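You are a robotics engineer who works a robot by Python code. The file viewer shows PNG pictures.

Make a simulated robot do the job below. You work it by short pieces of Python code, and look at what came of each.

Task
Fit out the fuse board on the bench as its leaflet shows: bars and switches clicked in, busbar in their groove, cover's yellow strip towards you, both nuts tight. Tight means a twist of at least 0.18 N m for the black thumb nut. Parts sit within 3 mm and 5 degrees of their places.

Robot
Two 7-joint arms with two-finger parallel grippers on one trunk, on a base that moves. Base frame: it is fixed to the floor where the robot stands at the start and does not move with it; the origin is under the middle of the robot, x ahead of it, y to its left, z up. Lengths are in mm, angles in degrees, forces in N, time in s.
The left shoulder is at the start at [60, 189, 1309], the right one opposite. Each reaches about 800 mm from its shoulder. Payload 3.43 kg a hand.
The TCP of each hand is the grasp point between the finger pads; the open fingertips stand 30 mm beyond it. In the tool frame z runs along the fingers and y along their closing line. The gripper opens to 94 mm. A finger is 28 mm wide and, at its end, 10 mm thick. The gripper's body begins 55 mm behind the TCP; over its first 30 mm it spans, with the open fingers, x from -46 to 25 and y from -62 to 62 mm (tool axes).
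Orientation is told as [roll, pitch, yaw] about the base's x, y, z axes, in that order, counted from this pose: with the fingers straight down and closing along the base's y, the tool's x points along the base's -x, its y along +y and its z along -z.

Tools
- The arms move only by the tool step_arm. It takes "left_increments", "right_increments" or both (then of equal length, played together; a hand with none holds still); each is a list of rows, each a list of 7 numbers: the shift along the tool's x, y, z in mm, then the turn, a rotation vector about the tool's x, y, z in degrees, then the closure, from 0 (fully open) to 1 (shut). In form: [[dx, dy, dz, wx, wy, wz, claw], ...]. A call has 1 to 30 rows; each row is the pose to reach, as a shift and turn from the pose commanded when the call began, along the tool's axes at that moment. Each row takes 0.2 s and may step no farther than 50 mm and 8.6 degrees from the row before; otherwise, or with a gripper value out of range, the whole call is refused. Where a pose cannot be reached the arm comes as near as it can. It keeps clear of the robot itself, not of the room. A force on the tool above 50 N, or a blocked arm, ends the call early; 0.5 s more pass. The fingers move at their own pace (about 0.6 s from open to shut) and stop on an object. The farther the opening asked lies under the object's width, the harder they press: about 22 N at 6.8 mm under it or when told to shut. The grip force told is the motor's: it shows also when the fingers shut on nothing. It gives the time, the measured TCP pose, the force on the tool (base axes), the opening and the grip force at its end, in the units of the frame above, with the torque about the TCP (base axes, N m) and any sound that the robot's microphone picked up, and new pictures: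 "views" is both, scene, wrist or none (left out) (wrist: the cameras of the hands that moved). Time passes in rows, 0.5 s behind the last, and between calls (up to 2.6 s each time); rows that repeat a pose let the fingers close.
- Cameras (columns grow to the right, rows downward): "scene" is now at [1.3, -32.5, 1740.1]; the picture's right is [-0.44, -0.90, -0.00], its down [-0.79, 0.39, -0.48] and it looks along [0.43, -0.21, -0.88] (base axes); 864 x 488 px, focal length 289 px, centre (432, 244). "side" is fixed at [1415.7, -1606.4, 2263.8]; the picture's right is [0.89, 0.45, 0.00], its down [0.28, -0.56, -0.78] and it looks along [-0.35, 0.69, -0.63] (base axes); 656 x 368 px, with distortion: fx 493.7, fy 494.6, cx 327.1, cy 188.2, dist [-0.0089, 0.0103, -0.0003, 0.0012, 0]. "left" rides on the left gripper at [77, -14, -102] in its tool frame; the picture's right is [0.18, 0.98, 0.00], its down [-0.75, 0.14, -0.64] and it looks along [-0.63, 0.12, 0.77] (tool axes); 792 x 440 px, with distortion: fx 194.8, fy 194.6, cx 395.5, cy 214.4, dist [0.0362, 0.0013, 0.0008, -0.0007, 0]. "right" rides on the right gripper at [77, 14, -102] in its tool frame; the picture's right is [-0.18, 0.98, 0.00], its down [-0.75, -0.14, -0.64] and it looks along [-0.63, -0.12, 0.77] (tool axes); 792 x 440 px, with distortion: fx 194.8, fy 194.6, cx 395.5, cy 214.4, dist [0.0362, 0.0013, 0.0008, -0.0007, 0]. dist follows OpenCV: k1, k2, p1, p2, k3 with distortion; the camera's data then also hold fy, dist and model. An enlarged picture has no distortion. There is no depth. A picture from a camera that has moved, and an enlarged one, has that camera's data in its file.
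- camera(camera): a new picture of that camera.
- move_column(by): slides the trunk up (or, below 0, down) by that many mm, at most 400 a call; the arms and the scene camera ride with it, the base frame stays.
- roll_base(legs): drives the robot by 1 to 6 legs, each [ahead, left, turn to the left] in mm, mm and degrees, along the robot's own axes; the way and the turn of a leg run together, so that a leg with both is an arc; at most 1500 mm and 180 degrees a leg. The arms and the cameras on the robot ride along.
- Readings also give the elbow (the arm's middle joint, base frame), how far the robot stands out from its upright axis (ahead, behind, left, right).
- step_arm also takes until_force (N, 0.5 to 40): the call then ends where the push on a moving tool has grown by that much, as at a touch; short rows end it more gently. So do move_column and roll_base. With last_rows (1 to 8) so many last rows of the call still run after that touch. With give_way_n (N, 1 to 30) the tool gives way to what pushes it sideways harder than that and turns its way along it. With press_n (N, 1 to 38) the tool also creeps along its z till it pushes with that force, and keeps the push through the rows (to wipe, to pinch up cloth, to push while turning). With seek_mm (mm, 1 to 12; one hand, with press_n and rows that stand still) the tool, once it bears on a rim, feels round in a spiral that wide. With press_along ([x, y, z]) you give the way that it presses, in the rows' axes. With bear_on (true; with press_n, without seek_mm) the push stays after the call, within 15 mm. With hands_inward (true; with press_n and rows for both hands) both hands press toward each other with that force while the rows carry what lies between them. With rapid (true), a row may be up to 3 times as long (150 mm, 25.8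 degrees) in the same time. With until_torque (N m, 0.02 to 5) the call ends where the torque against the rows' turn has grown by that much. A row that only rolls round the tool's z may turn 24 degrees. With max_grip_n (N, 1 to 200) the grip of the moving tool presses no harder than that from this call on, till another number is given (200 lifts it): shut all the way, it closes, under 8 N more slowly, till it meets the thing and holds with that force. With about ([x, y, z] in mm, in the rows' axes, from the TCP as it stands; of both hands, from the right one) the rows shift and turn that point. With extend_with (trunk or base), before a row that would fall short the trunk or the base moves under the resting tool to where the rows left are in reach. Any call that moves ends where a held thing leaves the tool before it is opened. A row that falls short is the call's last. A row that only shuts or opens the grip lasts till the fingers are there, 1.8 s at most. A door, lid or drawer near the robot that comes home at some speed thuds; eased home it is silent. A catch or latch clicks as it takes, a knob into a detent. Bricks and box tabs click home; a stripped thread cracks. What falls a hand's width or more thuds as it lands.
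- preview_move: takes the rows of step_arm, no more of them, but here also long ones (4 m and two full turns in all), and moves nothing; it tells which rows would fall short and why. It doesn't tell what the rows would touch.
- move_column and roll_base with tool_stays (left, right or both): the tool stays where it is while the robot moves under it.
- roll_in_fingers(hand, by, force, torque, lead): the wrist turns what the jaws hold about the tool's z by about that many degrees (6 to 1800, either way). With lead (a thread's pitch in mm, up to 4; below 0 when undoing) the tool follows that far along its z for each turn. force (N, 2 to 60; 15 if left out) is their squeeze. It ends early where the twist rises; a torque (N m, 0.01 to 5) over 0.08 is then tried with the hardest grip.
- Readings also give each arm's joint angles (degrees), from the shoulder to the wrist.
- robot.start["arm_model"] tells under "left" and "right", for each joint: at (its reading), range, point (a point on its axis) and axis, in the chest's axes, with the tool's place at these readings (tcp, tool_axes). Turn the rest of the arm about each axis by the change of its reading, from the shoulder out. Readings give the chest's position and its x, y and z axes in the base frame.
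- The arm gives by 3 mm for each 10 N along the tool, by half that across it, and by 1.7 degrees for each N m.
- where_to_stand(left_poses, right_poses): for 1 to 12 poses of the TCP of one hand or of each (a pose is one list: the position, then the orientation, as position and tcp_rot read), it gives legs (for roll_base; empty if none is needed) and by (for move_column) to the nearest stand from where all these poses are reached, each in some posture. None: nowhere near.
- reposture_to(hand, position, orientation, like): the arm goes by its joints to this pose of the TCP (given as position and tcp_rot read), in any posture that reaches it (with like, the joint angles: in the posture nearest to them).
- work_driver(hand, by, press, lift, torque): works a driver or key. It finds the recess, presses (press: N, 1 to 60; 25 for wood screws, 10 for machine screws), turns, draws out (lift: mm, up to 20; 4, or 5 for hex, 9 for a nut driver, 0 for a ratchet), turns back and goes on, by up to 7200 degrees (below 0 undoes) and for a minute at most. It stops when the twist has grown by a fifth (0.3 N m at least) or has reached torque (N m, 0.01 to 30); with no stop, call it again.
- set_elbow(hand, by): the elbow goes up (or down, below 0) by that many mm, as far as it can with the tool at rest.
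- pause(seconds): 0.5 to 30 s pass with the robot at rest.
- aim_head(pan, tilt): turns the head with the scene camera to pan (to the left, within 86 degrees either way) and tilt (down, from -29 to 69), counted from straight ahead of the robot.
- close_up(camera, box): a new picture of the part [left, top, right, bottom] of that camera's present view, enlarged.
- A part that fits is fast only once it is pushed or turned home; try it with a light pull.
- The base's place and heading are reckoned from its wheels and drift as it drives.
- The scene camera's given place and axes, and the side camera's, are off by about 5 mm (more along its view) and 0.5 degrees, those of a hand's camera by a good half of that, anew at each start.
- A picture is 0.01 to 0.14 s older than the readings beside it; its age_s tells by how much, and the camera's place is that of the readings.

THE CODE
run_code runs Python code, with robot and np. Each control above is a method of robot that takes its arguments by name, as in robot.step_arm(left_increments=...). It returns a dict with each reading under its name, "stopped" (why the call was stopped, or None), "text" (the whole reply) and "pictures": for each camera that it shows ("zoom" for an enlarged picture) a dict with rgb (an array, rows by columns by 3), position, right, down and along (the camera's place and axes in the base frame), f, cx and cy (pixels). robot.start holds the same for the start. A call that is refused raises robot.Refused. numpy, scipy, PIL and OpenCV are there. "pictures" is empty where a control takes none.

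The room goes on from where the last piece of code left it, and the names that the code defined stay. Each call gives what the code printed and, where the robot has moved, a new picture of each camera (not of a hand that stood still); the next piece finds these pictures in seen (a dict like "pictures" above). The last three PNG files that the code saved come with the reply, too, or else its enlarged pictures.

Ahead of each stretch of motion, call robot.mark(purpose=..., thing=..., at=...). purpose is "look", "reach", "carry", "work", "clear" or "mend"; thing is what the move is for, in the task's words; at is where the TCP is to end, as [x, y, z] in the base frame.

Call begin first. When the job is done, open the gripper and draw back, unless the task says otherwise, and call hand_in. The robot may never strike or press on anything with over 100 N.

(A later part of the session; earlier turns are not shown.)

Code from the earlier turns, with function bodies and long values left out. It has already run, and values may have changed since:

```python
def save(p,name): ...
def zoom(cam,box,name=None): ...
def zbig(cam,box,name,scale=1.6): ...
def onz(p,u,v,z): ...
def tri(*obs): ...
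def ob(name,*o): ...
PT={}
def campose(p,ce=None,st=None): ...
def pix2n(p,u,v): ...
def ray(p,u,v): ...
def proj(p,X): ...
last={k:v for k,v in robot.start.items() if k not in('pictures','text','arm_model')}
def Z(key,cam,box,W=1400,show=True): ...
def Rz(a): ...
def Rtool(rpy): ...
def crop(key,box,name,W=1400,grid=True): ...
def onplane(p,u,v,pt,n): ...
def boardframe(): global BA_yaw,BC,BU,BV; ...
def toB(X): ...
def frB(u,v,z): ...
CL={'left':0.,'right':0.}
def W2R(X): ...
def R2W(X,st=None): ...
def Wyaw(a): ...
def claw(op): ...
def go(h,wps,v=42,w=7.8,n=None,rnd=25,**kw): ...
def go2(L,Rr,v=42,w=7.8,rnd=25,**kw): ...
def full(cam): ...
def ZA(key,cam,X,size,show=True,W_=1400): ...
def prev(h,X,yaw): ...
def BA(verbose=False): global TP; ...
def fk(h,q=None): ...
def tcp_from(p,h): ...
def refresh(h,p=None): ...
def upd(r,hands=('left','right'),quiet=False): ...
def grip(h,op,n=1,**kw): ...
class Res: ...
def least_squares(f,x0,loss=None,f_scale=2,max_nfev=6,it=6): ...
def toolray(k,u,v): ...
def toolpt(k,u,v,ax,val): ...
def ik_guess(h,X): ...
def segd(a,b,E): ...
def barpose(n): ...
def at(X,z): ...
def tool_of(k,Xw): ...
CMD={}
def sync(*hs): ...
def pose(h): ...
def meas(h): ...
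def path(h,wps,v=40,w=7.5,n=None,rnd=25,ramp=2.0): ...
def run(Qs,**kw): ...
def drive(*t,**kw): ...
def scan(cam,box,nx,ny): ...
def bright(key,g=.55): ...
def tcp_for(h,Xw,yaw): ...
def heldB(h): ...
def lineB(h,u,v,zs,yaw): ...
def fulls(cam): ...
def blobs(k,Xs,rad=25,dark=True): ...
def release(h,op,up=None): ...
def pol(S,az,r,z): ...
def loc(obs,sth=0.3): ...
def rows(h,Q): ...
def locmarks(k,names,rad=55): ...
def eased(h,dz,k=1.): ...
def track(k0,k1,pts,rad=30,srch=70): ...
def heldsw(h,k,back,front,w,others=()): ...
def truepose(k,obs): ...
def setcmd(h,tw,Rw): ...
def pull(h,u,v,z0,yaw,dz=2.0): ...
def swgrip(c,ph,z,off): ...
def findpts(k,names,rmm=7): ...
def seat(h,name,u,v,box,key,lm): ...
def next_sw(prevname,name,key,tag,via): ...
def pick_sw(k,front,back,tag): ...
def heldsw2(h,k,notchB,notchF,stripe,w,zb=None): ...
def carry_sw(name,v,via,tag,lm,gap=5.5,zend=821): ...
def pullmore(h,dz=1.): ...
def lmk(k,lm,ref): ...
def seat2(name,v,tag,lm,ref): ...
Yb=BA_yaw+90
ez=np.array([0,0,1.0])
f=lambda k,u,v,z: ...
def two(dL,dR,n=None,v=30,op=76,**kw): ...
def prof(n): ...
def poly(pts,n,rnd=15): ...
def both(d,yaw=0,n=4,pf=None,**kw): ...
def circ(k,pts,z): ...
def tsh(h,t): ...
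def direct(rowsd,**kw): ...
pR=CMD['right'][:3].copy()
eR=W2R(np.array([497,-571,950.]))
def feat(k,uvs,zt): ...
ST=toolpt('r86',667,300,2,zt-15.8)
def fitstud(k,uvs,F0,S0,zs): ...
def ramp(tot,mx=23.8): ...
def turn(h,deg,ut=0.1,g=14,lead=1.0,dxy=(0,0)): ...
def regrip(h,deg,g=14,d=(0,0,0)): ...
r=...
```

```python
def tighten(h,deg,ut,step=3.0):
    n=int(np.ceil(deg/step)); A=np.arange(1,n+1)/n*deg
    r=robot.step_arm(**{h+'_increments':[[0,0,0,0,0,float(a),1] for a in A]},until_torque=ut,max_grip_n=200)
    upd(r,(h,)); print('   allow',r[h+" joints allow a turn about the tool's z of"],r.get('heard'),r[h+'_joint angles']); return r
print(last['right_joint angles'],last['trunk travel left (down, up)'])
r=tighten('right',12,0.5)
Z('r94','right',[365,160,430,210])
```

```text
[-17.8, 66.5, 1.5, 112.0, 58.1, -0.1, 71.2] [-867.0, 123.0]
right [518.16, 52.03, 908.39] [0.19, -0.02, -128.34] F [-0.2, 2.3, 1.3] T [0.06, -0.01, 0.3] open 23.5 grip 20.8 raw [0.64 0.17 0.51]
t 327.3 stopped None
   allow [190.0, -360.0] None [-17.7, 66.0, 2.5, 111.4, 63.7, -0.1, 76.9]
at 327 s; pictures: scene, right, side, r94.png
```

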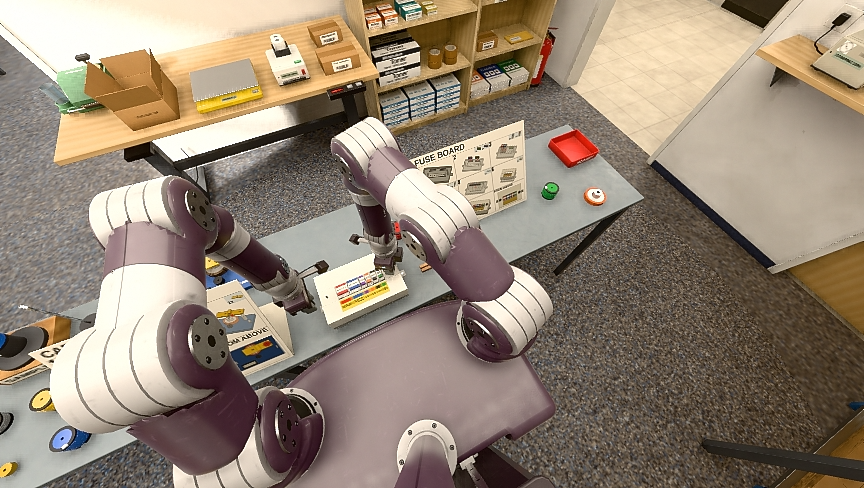

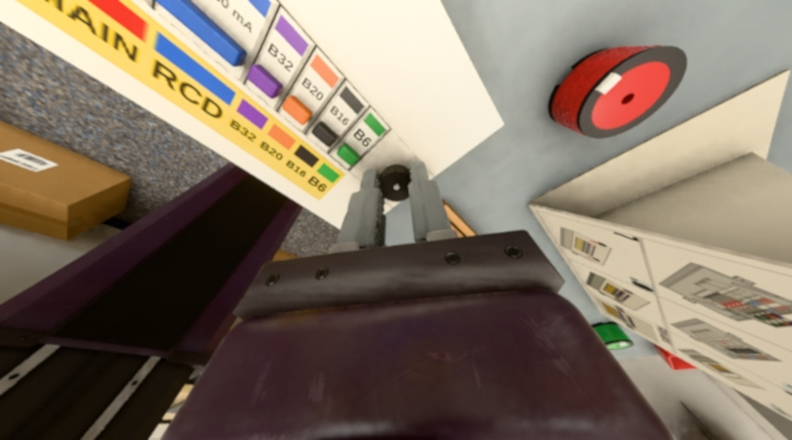

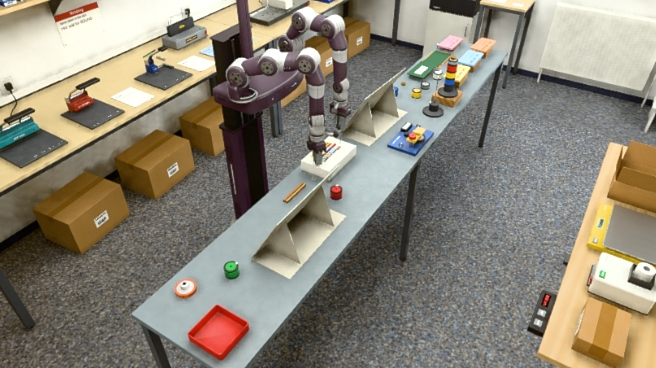

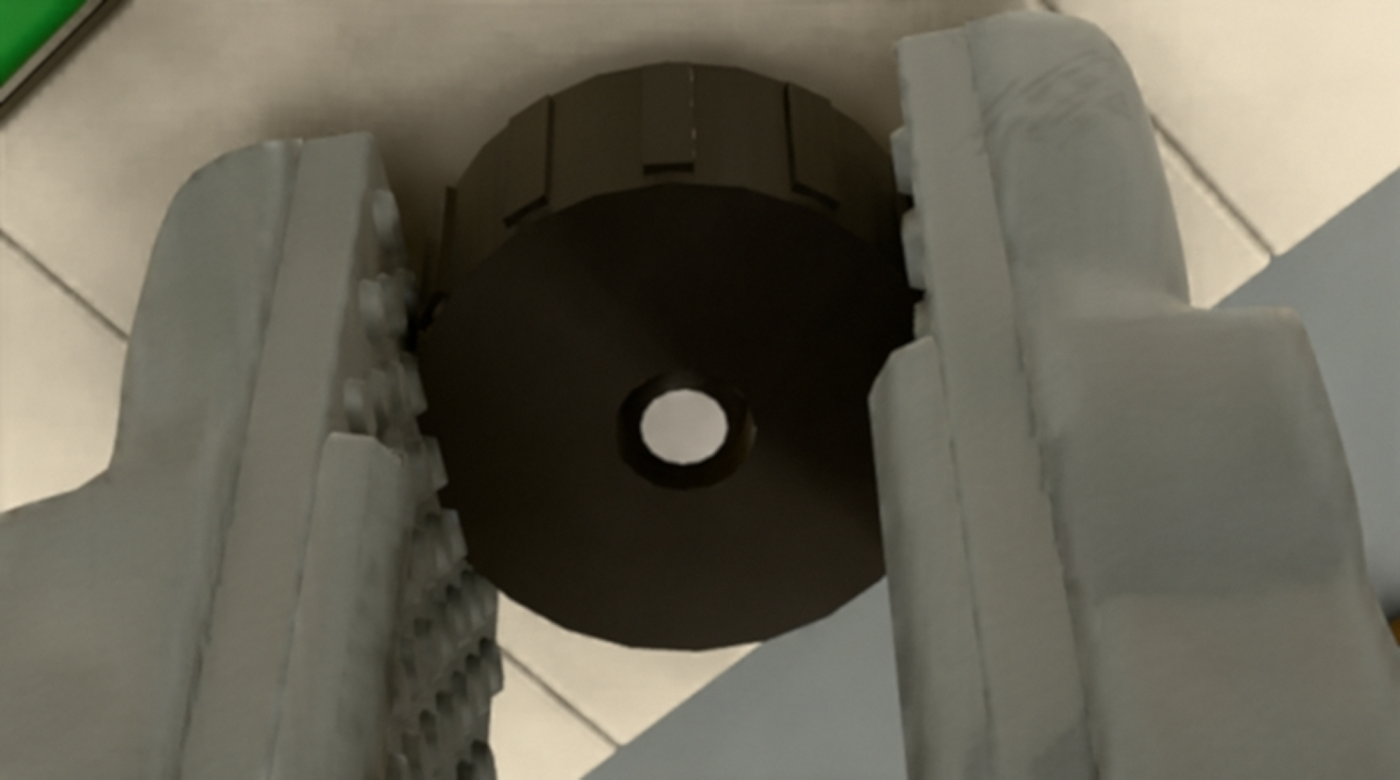

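```python
sync('left','right'); CL['right']=1.0; CL['left']=1.0
Z('l95','left',[260,20,520,220],show=False)
uvS=proj('l95',PT['postL']); print(uvS)
pR=CMD['right'][:3].copy(); eR=pR+np.array([-45,-105,95.])
robot.mark(purpose='clear',thing='right black thumb nut',at=[float(x) for x in eR])
release('right',34)
tL=W2R(at(PT['postL'],950)); print(tL,CMD)
robot.mark(purpose='carry',thing='left black thumb nut',at=[float(x) for x in at(tL,911)])
r=go2([(tL,Yb,None)],[(pR+35*ez,None,34),(eR,None,60)],v=26,rnd=12)
Z('l96','left',[315,110,475,235]); ZA('d96','side',frB(0,0,885),300)
```

```text
Traceback (most recent call last):
  File "code136", line 3, in <module>
    uvS=proj('l95',PT['postL']); print(uvS)
  File "code10", line 72, in proj
    o,R=campose(p)
        ~~~~~~~^^^
  File "code10", line 54, in campose
    s=ST[p['stand']] if st is None else st
      ~~^^^^^^^^^^^^
IndexError: index 9 is out of bounds for axis 0 with size 3
at 327 s; pictures: 635_zoom.png
```

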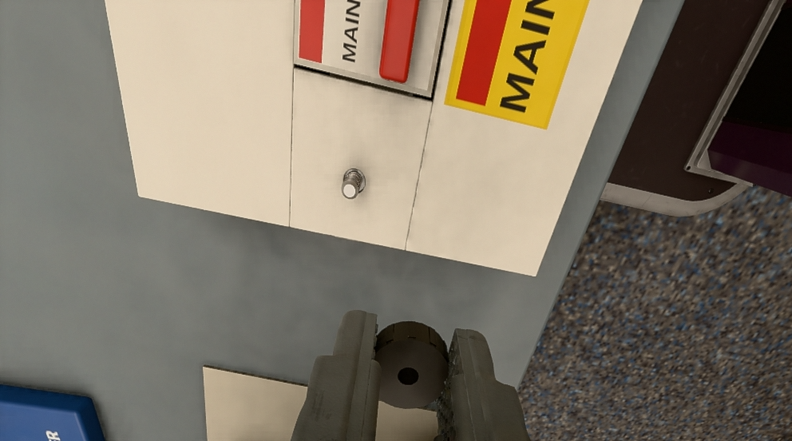

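```python
STUDR=ST.copy()
ST=[np.zeros(3) for _ in range(7)]+[np.array([0.1,-0.58,0.09]),np.array([0.63,-8.37,-0.16]),np.array([6.95,0.84,-0.06])]
print(proj('l95',PT['postL'])*792/1400, proj('s86',PT['postL']), W2R(PT['postL']), W2R(PT['postR']))
s=1400/792
zt=last['left_position'][2]-872.5
S=toolpt('l95',349.5*s,190.5*s,2,zt-15.8); tL=at(tsh('left',S),950); print(S,tL)
assert np.linalg.norm(tL-W2R(at(PT['postL'],950)))<5
pR=CMD['right'][:3].copy(); eR=pR+np.array([-45,-105,95.])
robot.mark(purpose='clear',thing='right black thumb nut',at=[float(x) for x in eR])
release('right',34)
robot.mark(purpose='carry',thing='left black thumb nut',at=[float(x) for x in at(tL,911)])
r=go2([(tL,Yb,None)],[(pR+35*ez,None,34),(eR,None,60)],v=26,rnd=12)
Z('l96','left',[305,110,485,240]); ZA('d96','side',frB(0,0,885),300)
```

```text
[350.4  193.19] [366.72 533.27] [537.3  259.59 888.34] [517.22  52.33 888.28]
[ 37.96 -27.89  69.32] [537.43 258.47 950.  ]
  > left_mean force: [-0.03, 0.2, -0.29]
  > right_mean force: [-0.08, 0.44, 0.68]
right [518.8, 51.01, 907.41] [-0.03, -0.15, -129.02] F [-0.5, 0.3, -0.3] T [0.0, 0.04, 0.02] open 34.6 grip 0.0 raw [-0.4   1.49  0.29]
t 328.0 stopped None
   miss right [ 0.64 -1.02 -0.98]
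left [538.24, 258.66, 950.66] [-0.38, 0.11, 84.47] F [0.3, -0.3, -1.4] T [0.03, -0.04, -0.07] open 23.5 grip 21.7 raw [0.16 1.34 0.74]
right [472.7, -54.07, 1003.83] [0.4, -0.02, -128.94] F [0.5, -0.6, 0.4] T [0.04, -0.02, -0.01] open 58.2 grip 0.0 raw [-0.5   0.47 -1.03]
t 331.5 stopped None
   miss left [0.81 0.19 0.66]
   miss right [-0.46 -1.1   0.44]
at 332 s; pictures: scene, right, left, side, l96.png, d96.png
```

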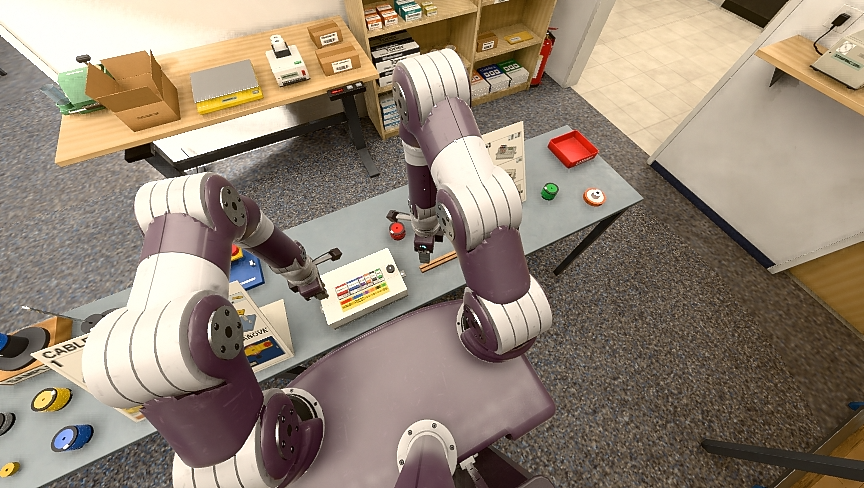

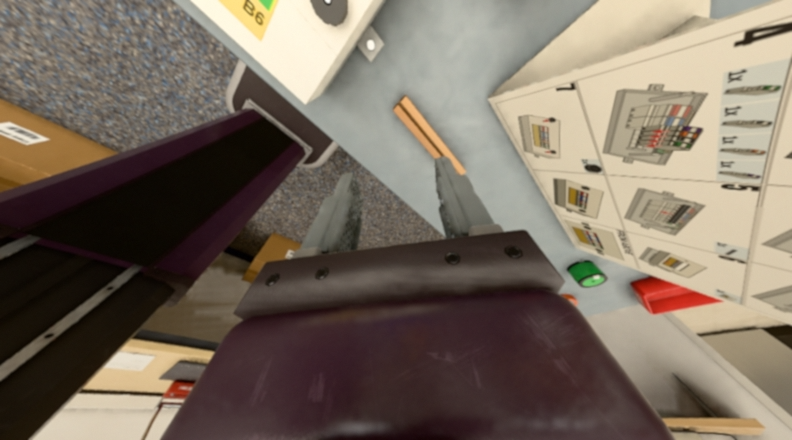

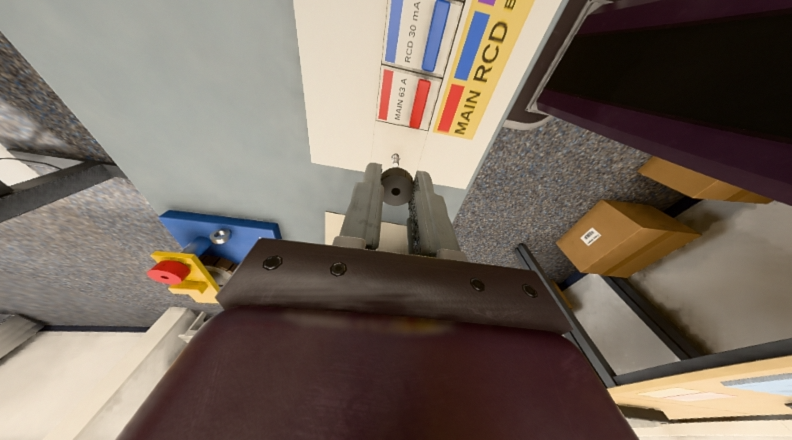

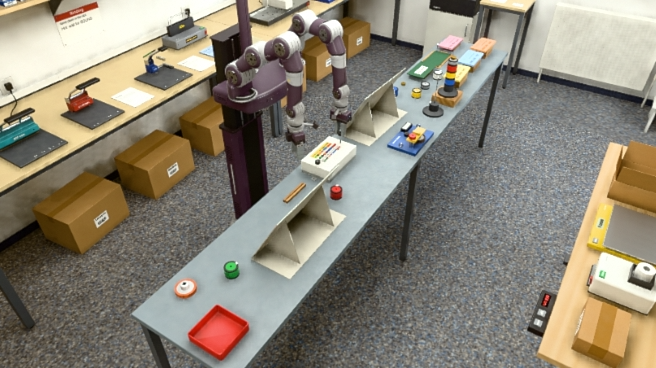

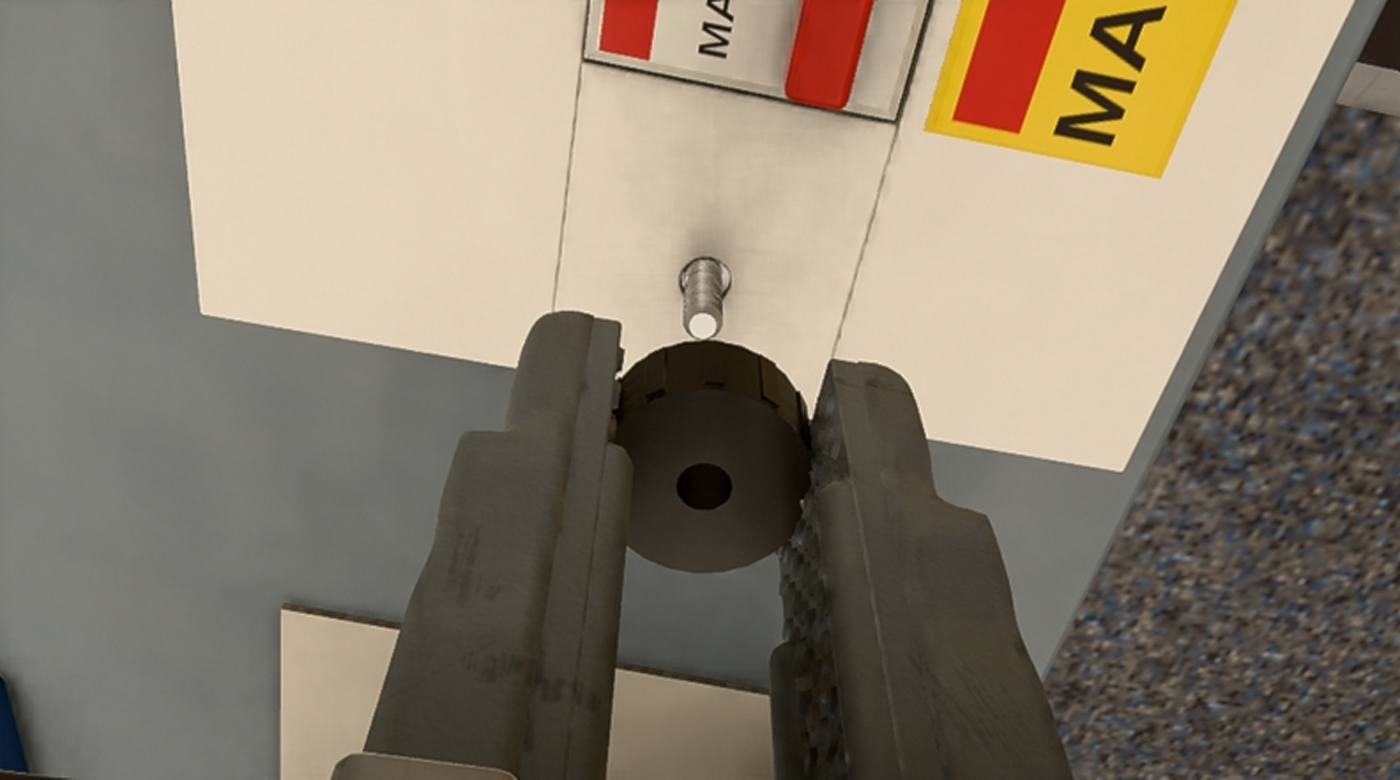

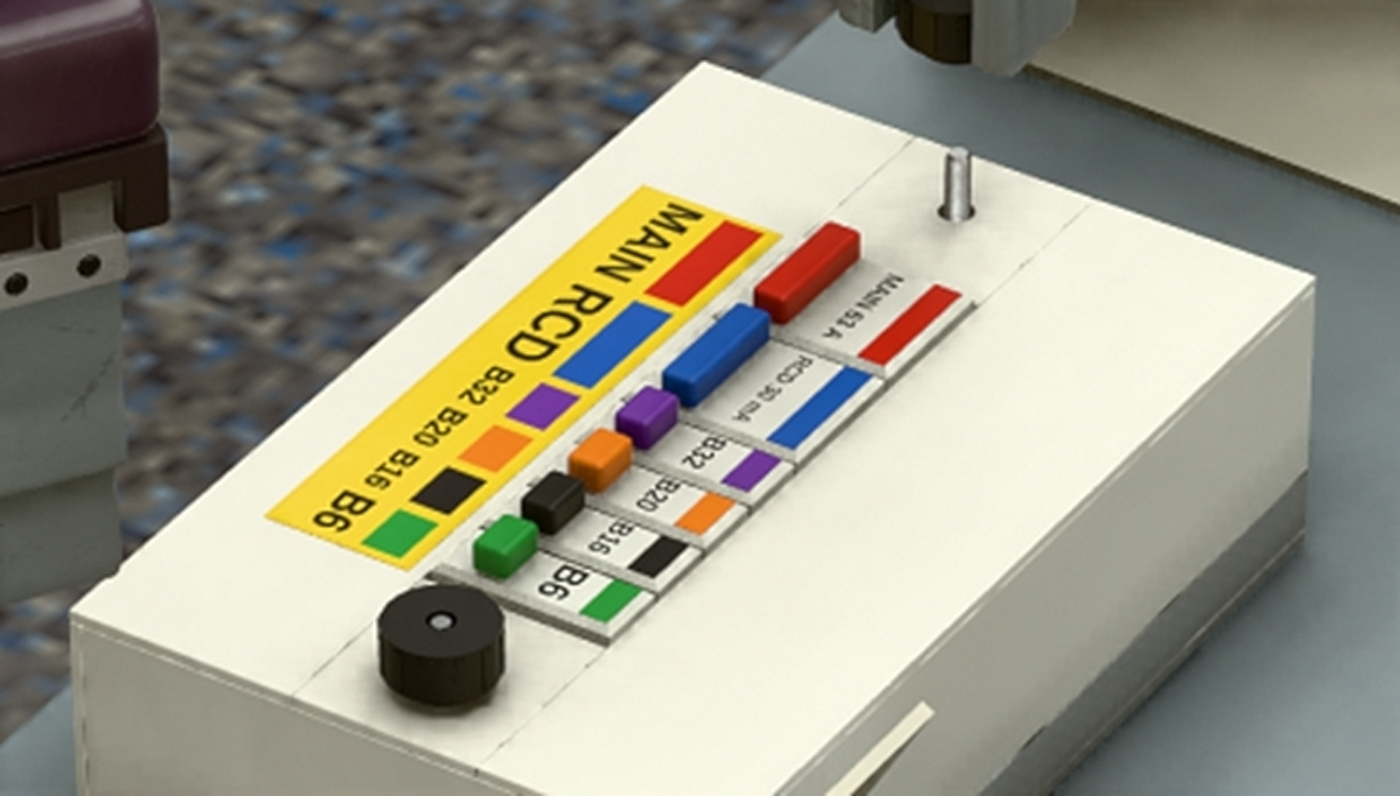

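```python
uvL=[(201,314),(1123,472),(1161,179),(924,130)]
for zt in (77.5,78.5,79.5):
    F=feat('l96',uvL,zt); print(zt,np.linalg.norm(F[0]-F[1]),toolpt('l96',703,325,2,zt-15.8),toolpt('l96',705.5,279.5,2,zt))
zt=78.8
FL_=feat('l96',uvL,zt); STUDL=toolpt('l96',703,325,2,zt-15.8); NL=toolpt('l96',704,487,2,18.4); print(STUDL,NL)
print(last["left joints allow a turn about the tool's z of"],last['left_joint angles'])
sync('left'); CL['left']=1.0
stud=tsh('left',STUDL); Y2=Yb+50
tgt=stud+4*ez-Rtool([0,0,Y2])@np.array([NL[0],NL[1],NL[2]+16]); print(stud,tgt)
r=go('left',[(tgt,Y2,None)],v=8,w=8.4)
Z('l97','left',[275,80,515,245]); ZA('d97','side',at(PT['postL'],895),110)
```

```text
77.5 157.92010493957167 [ 0.01 -0.46 61.7 ] [ 0.17 -0.12 77.5 ]
78.5 158.81367165381806 [-0.47 -0.37 62.7 ] [-0.26 -0.04 78.5 ]
79.5 159.70723836806442 [-0.94 -0.28 63.7 ] [-0.69  0.04 79.5 ]
[-0.61 -0.34 63.  ] [ 0.16 -0.26 18.4 ]
[270.0, -70.0] [-11.6, 37.9, 40.3, 94.3, -0.2, 7.1, 101.6]
[539.05 259.07 887.66] [538.75 259.01 926.06]
left [539.18, 258.4, 926.47] [0.02, -0.49, 134.15] F [0.6, 0.1, 0.4] T [0.01, 0.02, 0.0] open 23.5 grip 21.9 raw [ 0.72 -0.5   0.93]
t 333.4 stopped None
   miss left [ 0.43 -0.61  0.41]
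at 333 s; pictures: scene, left, side, l97.png, d97.png
```

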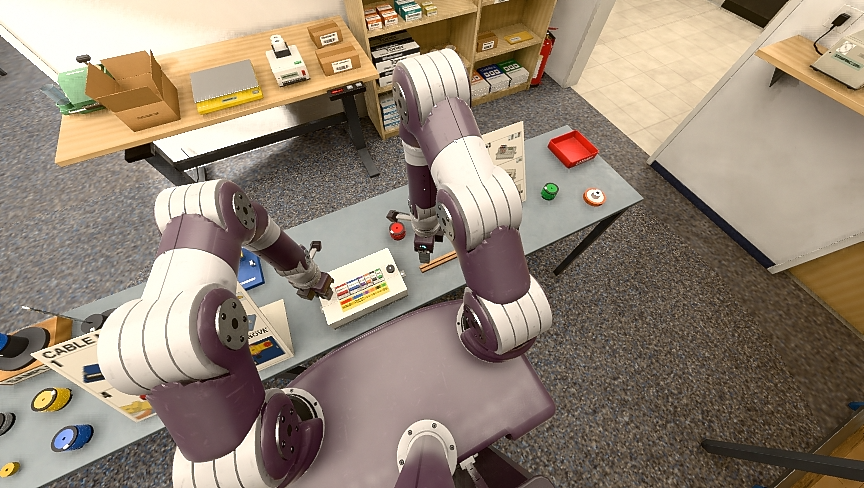

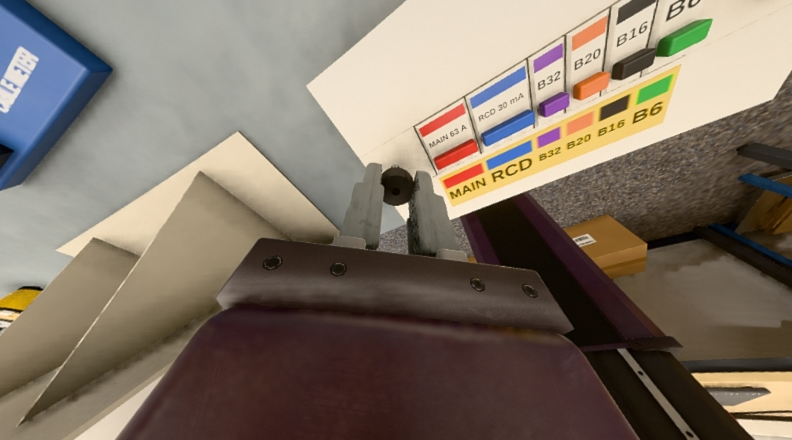

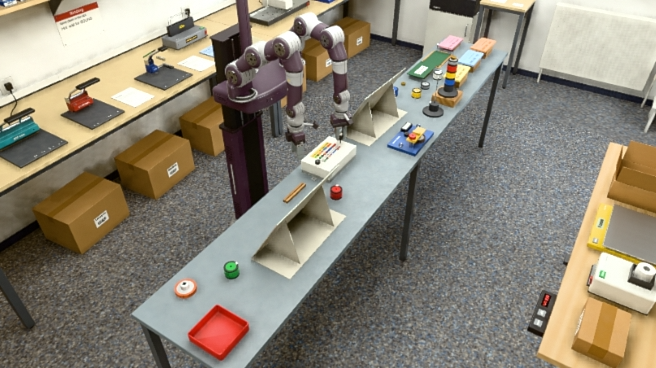

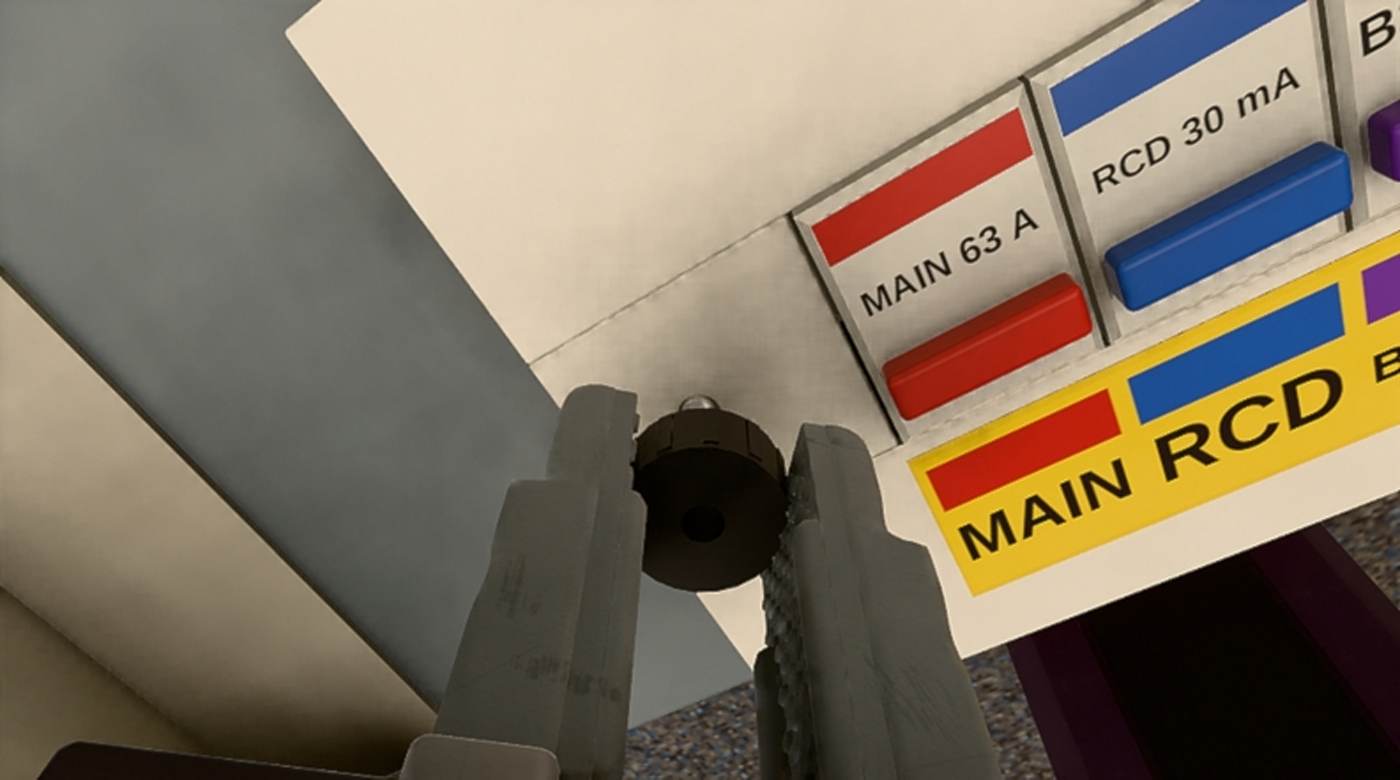

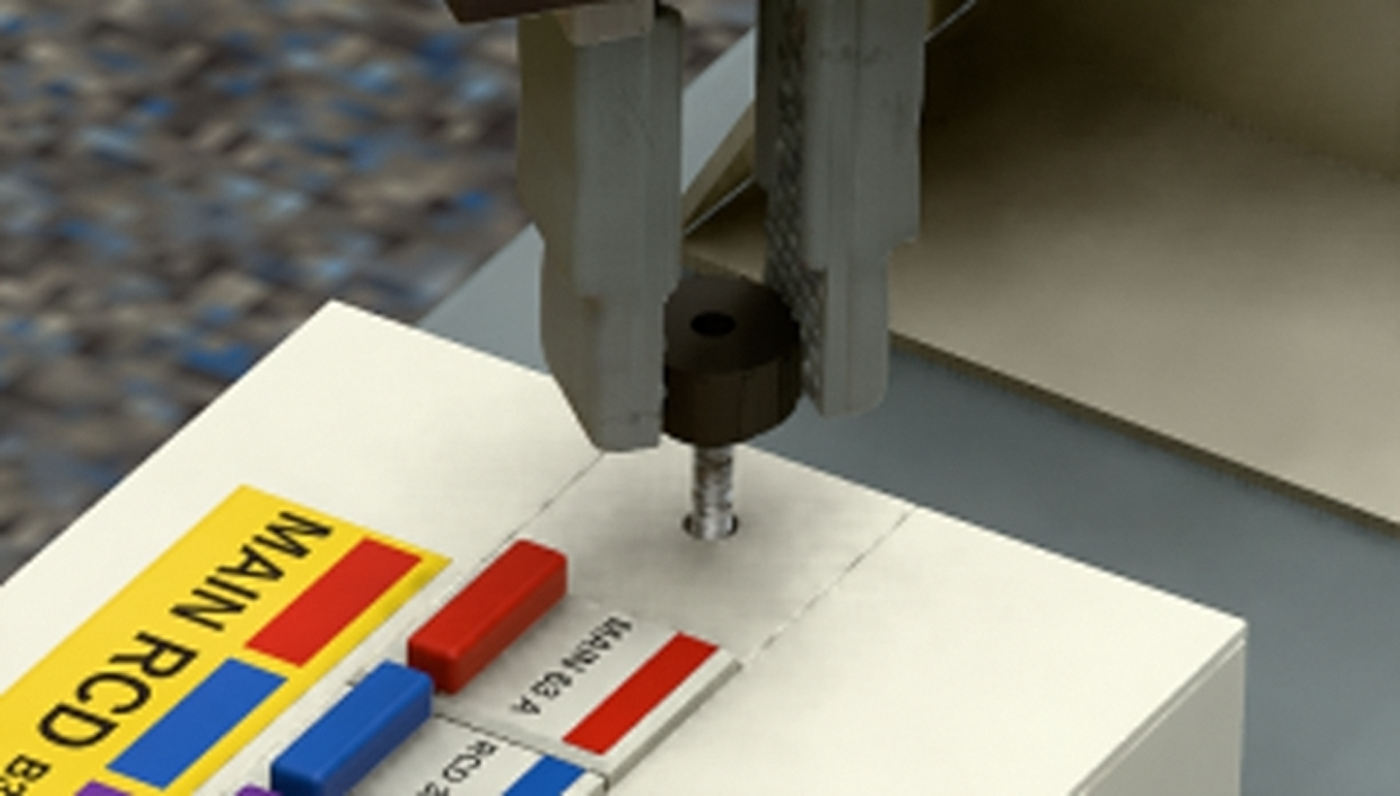

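```python
F2=feat('l96',[(201,314),(1161,179),(924,130),(582,60),(897,123)],78.8)
b=fitstud('l97',[(285,32),(975,597),(907,460),(786,213),(899,445)],F2,STUDL,np.arange(50,60,0.05)); print(b,NL)
print('hole top edge',toolpt('l97',699,395,2,b[1]))
ztop=872.5+b[1]-18.4
print('side: nut',f('d97',712.5,322,ztop),'stud base',f('d97',712.5,524,872.5),ztop)
```

```text
(np.float64(0.2552787311587553), np.float64(53.64999999999979), np.float64(49.205441800171975), array([ 0.21, -0.97])) [ 0.16 -0.26 18.4 ]
hole top edge [ 3.86 -1.73 53.65]
side: nut [ -1.61 105.62] stud base [ -0.75 105.3 ] 907.7499999999998
at 333 s; pictures: none, as the robot has not moved
```

```python
rw=[[0,-0.7,z,0,0,0,1] for z in (0.8,1.8,3,4.2,5.6,7.2,8.8,10.4,12,13.2,14.2,15.2,16.2,17.0)]
r=robot.step_arm(left_increments=rw,until_force=3); upd(r,('left',)); sync('left')
Z('l98','left',[362,162,427,212]); ZA('d98','side',at(PT['postL'],895),110)
```

```text
> stopped in row 14 (left hand): the force on the tool changed by as much as was asked; the commanded pose now lies on the row's line, as far along as the tool got
left [539.17, 258.15, 911.39] [0.11, -0.49, 134.52] F [-0.1, -0.3, -0.7] T [-0.02, -0.03, -0.04] open 23.5 grip 22.3 raw [0.43 0.45 1.11]
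t 336.8 stopped stopped in row 14 (left hand): the force on the tool changed by as much as was asked; the commanded pose now lies on the row's line, as far along as the tool got
at 337 s; pictures: scene, left, side, l98.png, d98.png
```

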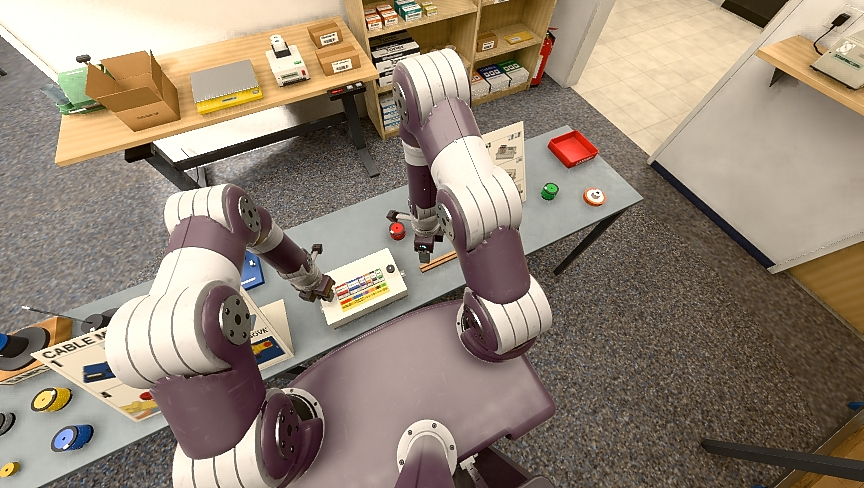

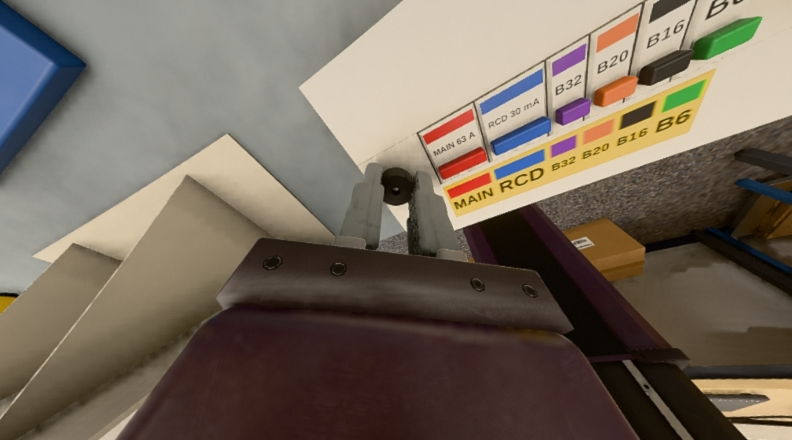

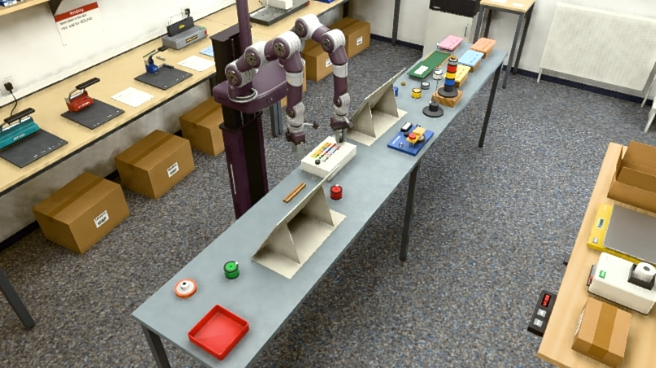

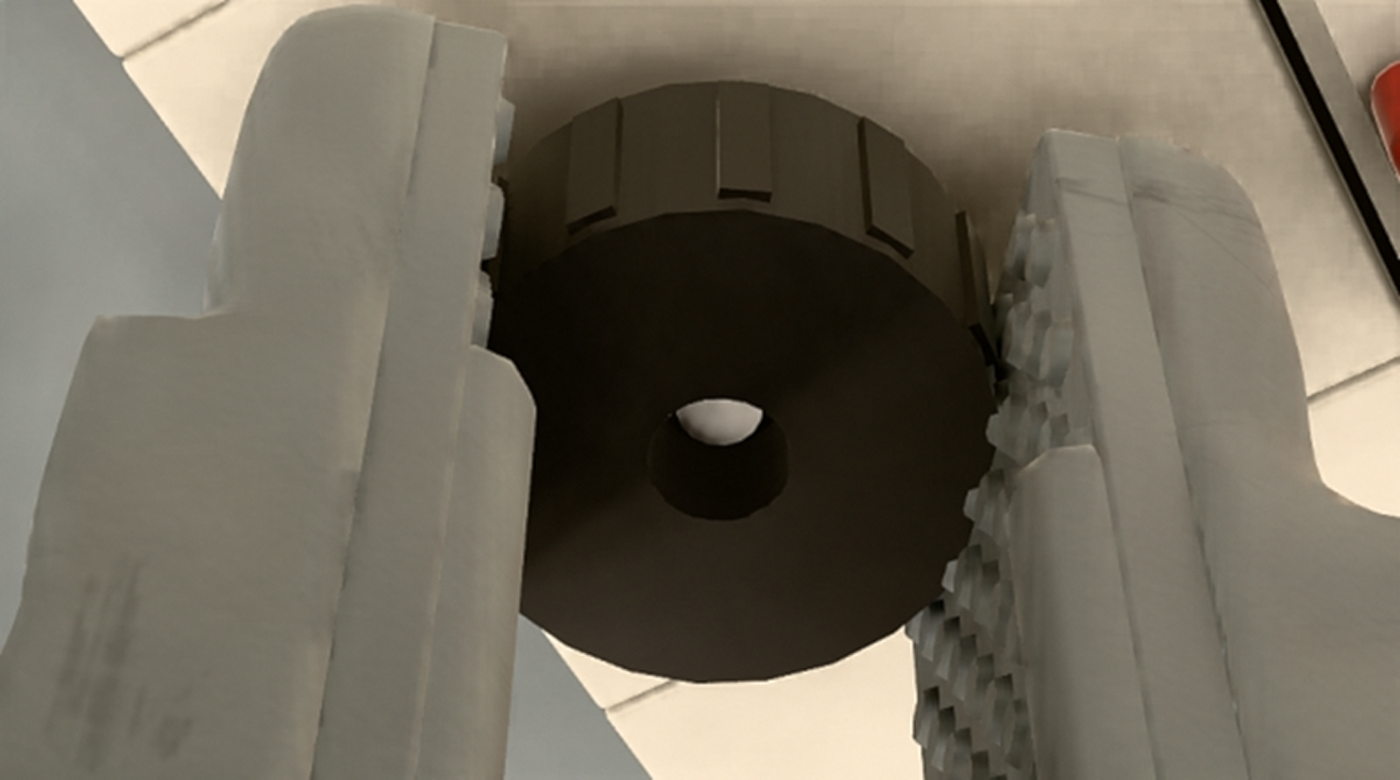

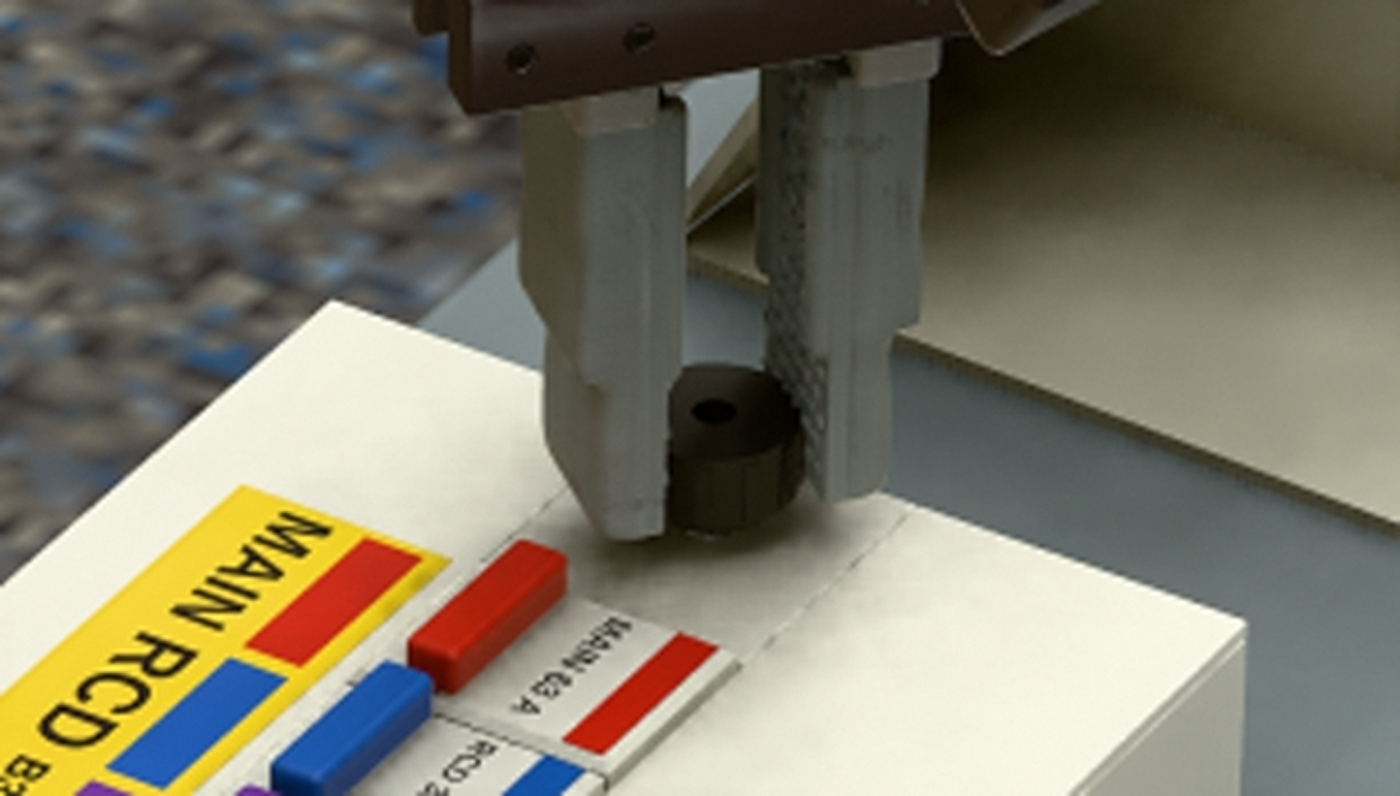

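```python
print(last["left joints allow a turn about the tool's z of"])
robot.mark(purpose='work',thing='left black thumb nut',at=[float(x) for x in (CMD['left'][:3]-4*ez)])
r=turn('left',300,lead=1.3,g=200)
Z('l99','left',[362,162,427,212])
```

```text
[360.0, -20.0]
left [538.48, 260.0, 909.84] [-0.26, -0.0, -165.72] F [-1.1, 3.7, 0.6] T [-0.02, -0.14, 0.01] open 23.5 grip 21.6 raw [ 0.82 -1.    1.76]
t 340.3 stopped None
   allow [180.0, -360.0] None
at 340 s; pictures: scene, left, side, l99.png
```

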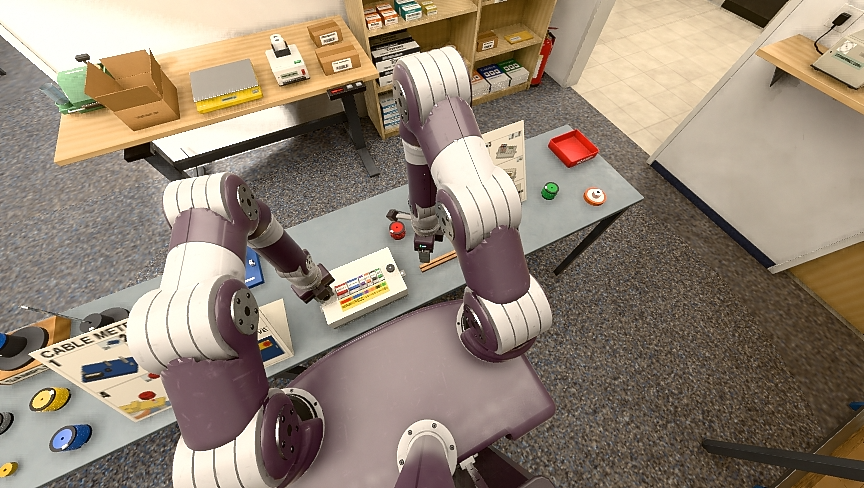

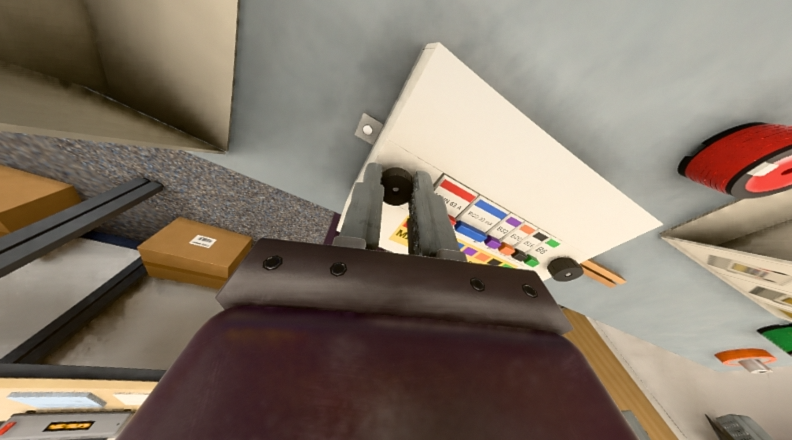

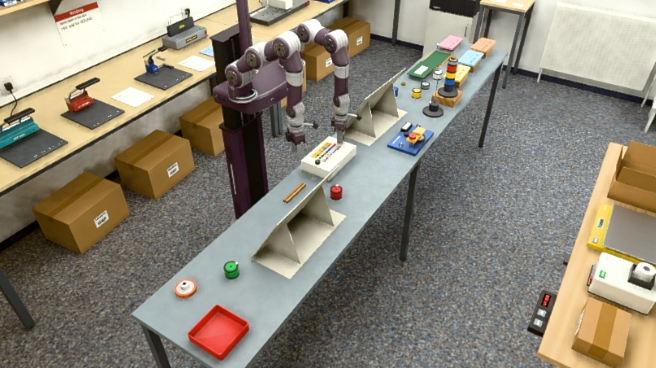

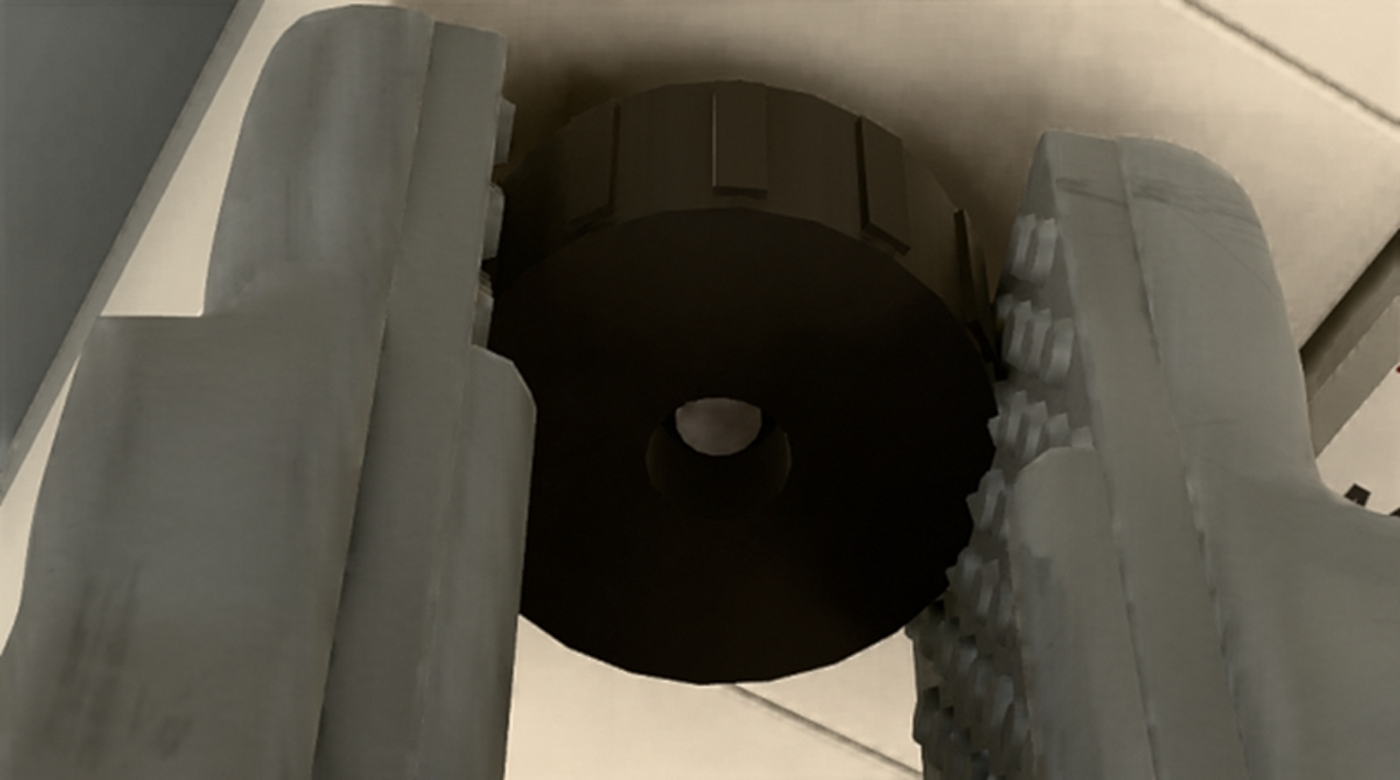

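```python
d=Rtool(last['left_tcp_rot']).T@np.array([-0.1,0.35,0.9])
ok=True
for i in range(3):
    r=regrip('left',300,d=d if i==0 else (0,0,0))
    if r['stopped'] or not 22<r['left_opening']<28: print('check',r['stopped']); ok=False; break
    r=turn('left',300)
    if r['stopped']: ok=False; break
if ok:
    r=regrip('left',300,g=200)
    if not r['stopped'] and 22<r['left_opening']<28:
        A=np.cumsum([12]+[23.5]*7+[18,14]+[9]*10)
        r=robot.step_arm(left_increments=[[0,0,float(a/360),0,0,float(a),1] for a in A],until_torque=0.2); upd(r,('left',)); print(r.get('heard'),r["left joints allow a turn about the tool's z of"])
Z('l100','left',[362,162,427,212]); ZA('d100','side',at(PT['postL'],895),110)
```

```text
left [537.1, 260.05, 910.14] [-0.15, 0.47, 134.26] F [-0.6, -0.6, 0.6] T [0.03, 0.01, 0.05] open 24.8 grip 12.8 raw [ 0.3  -1.25  0.56]
t 345.6 stopped None
left [536.83, 260.04, 910.17] [-0.34, -0.48, -165.89] F [-2.5, 0.2, 0.0] T [-0.03, 0.0, 0.03] open 24.8 grip 12.6 raw [2.47 0.16 0.03]
t 348.7 stopped None
   allow [180.0, -360.0] None
left [537.85, 259.87, 909.99] [0.28, 0.28, 134.34] F [-1.8, 0.8, 1.7] T [-0.03, 0.06, 0.01] open 25.4 grip 12.8 raw [0.25 0.03 1.21]
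t 353.4 stopped None
left [536.82, 259.1, 910.15] [-0.11, -0.35, -166.13] F [-1.3, -1.5, 1.5] T [0.04, 0.14, 0.0] open 25.3 grip 12.6 raw [ 0.98 -0.7   1.05]
t 356.5 stopped None
   allow [180.0, -360.0] None
left [538.59, 260.02, 909.17] [-0.02, -0.43, 134.55] F [-1.8, -2.4, -0.2] T [-0.05, 0.08, 0.0] open 23.8 grip 12.6 raw [-0.09 -1.52  0.73]
t 360.6 stopped None
left [539.27, 259.3, 909.41] [-0.27, -0.43, -165.7] F [-3.6, 1.2, 3.0] T [-0.09, 0.0, 0.01] open 23.7 grip 12.1 raw [-0.17  0.9  -0.01]
t 363.9 stopped None
   allow [180.0, -360.0] None
left [538.44, 258.06, 908.26] [0.1, -0.62, 134.5] F [-0.6, -2.3, 1.3] T [-0.05, -0.01, 0.03] open 24.8 grip 22.1 raw [0.66 1.54 0.84]
t 368.0 stopped None
  > stopped in row 17 (left hand): the torque grew by the amount asked; the commanded pose is now the measured one
left [538.79, 260.44, 907.73] [-0.44, -0.1, -123.25] F [-0.1, 2.0, 0.7] T [-0.02, 0.04, -0.08] open 24.3 grip 21.6 raw [ 1.01 -1.44  1.07]
t 371.8 stopped stopped in row 17 (left hand): the torque grew by the amount asked; the commanded pose is now the measured one
None [230.0, -360.0]
at 372 s; pictures: scene, left, side, l100.png, d100.png
```

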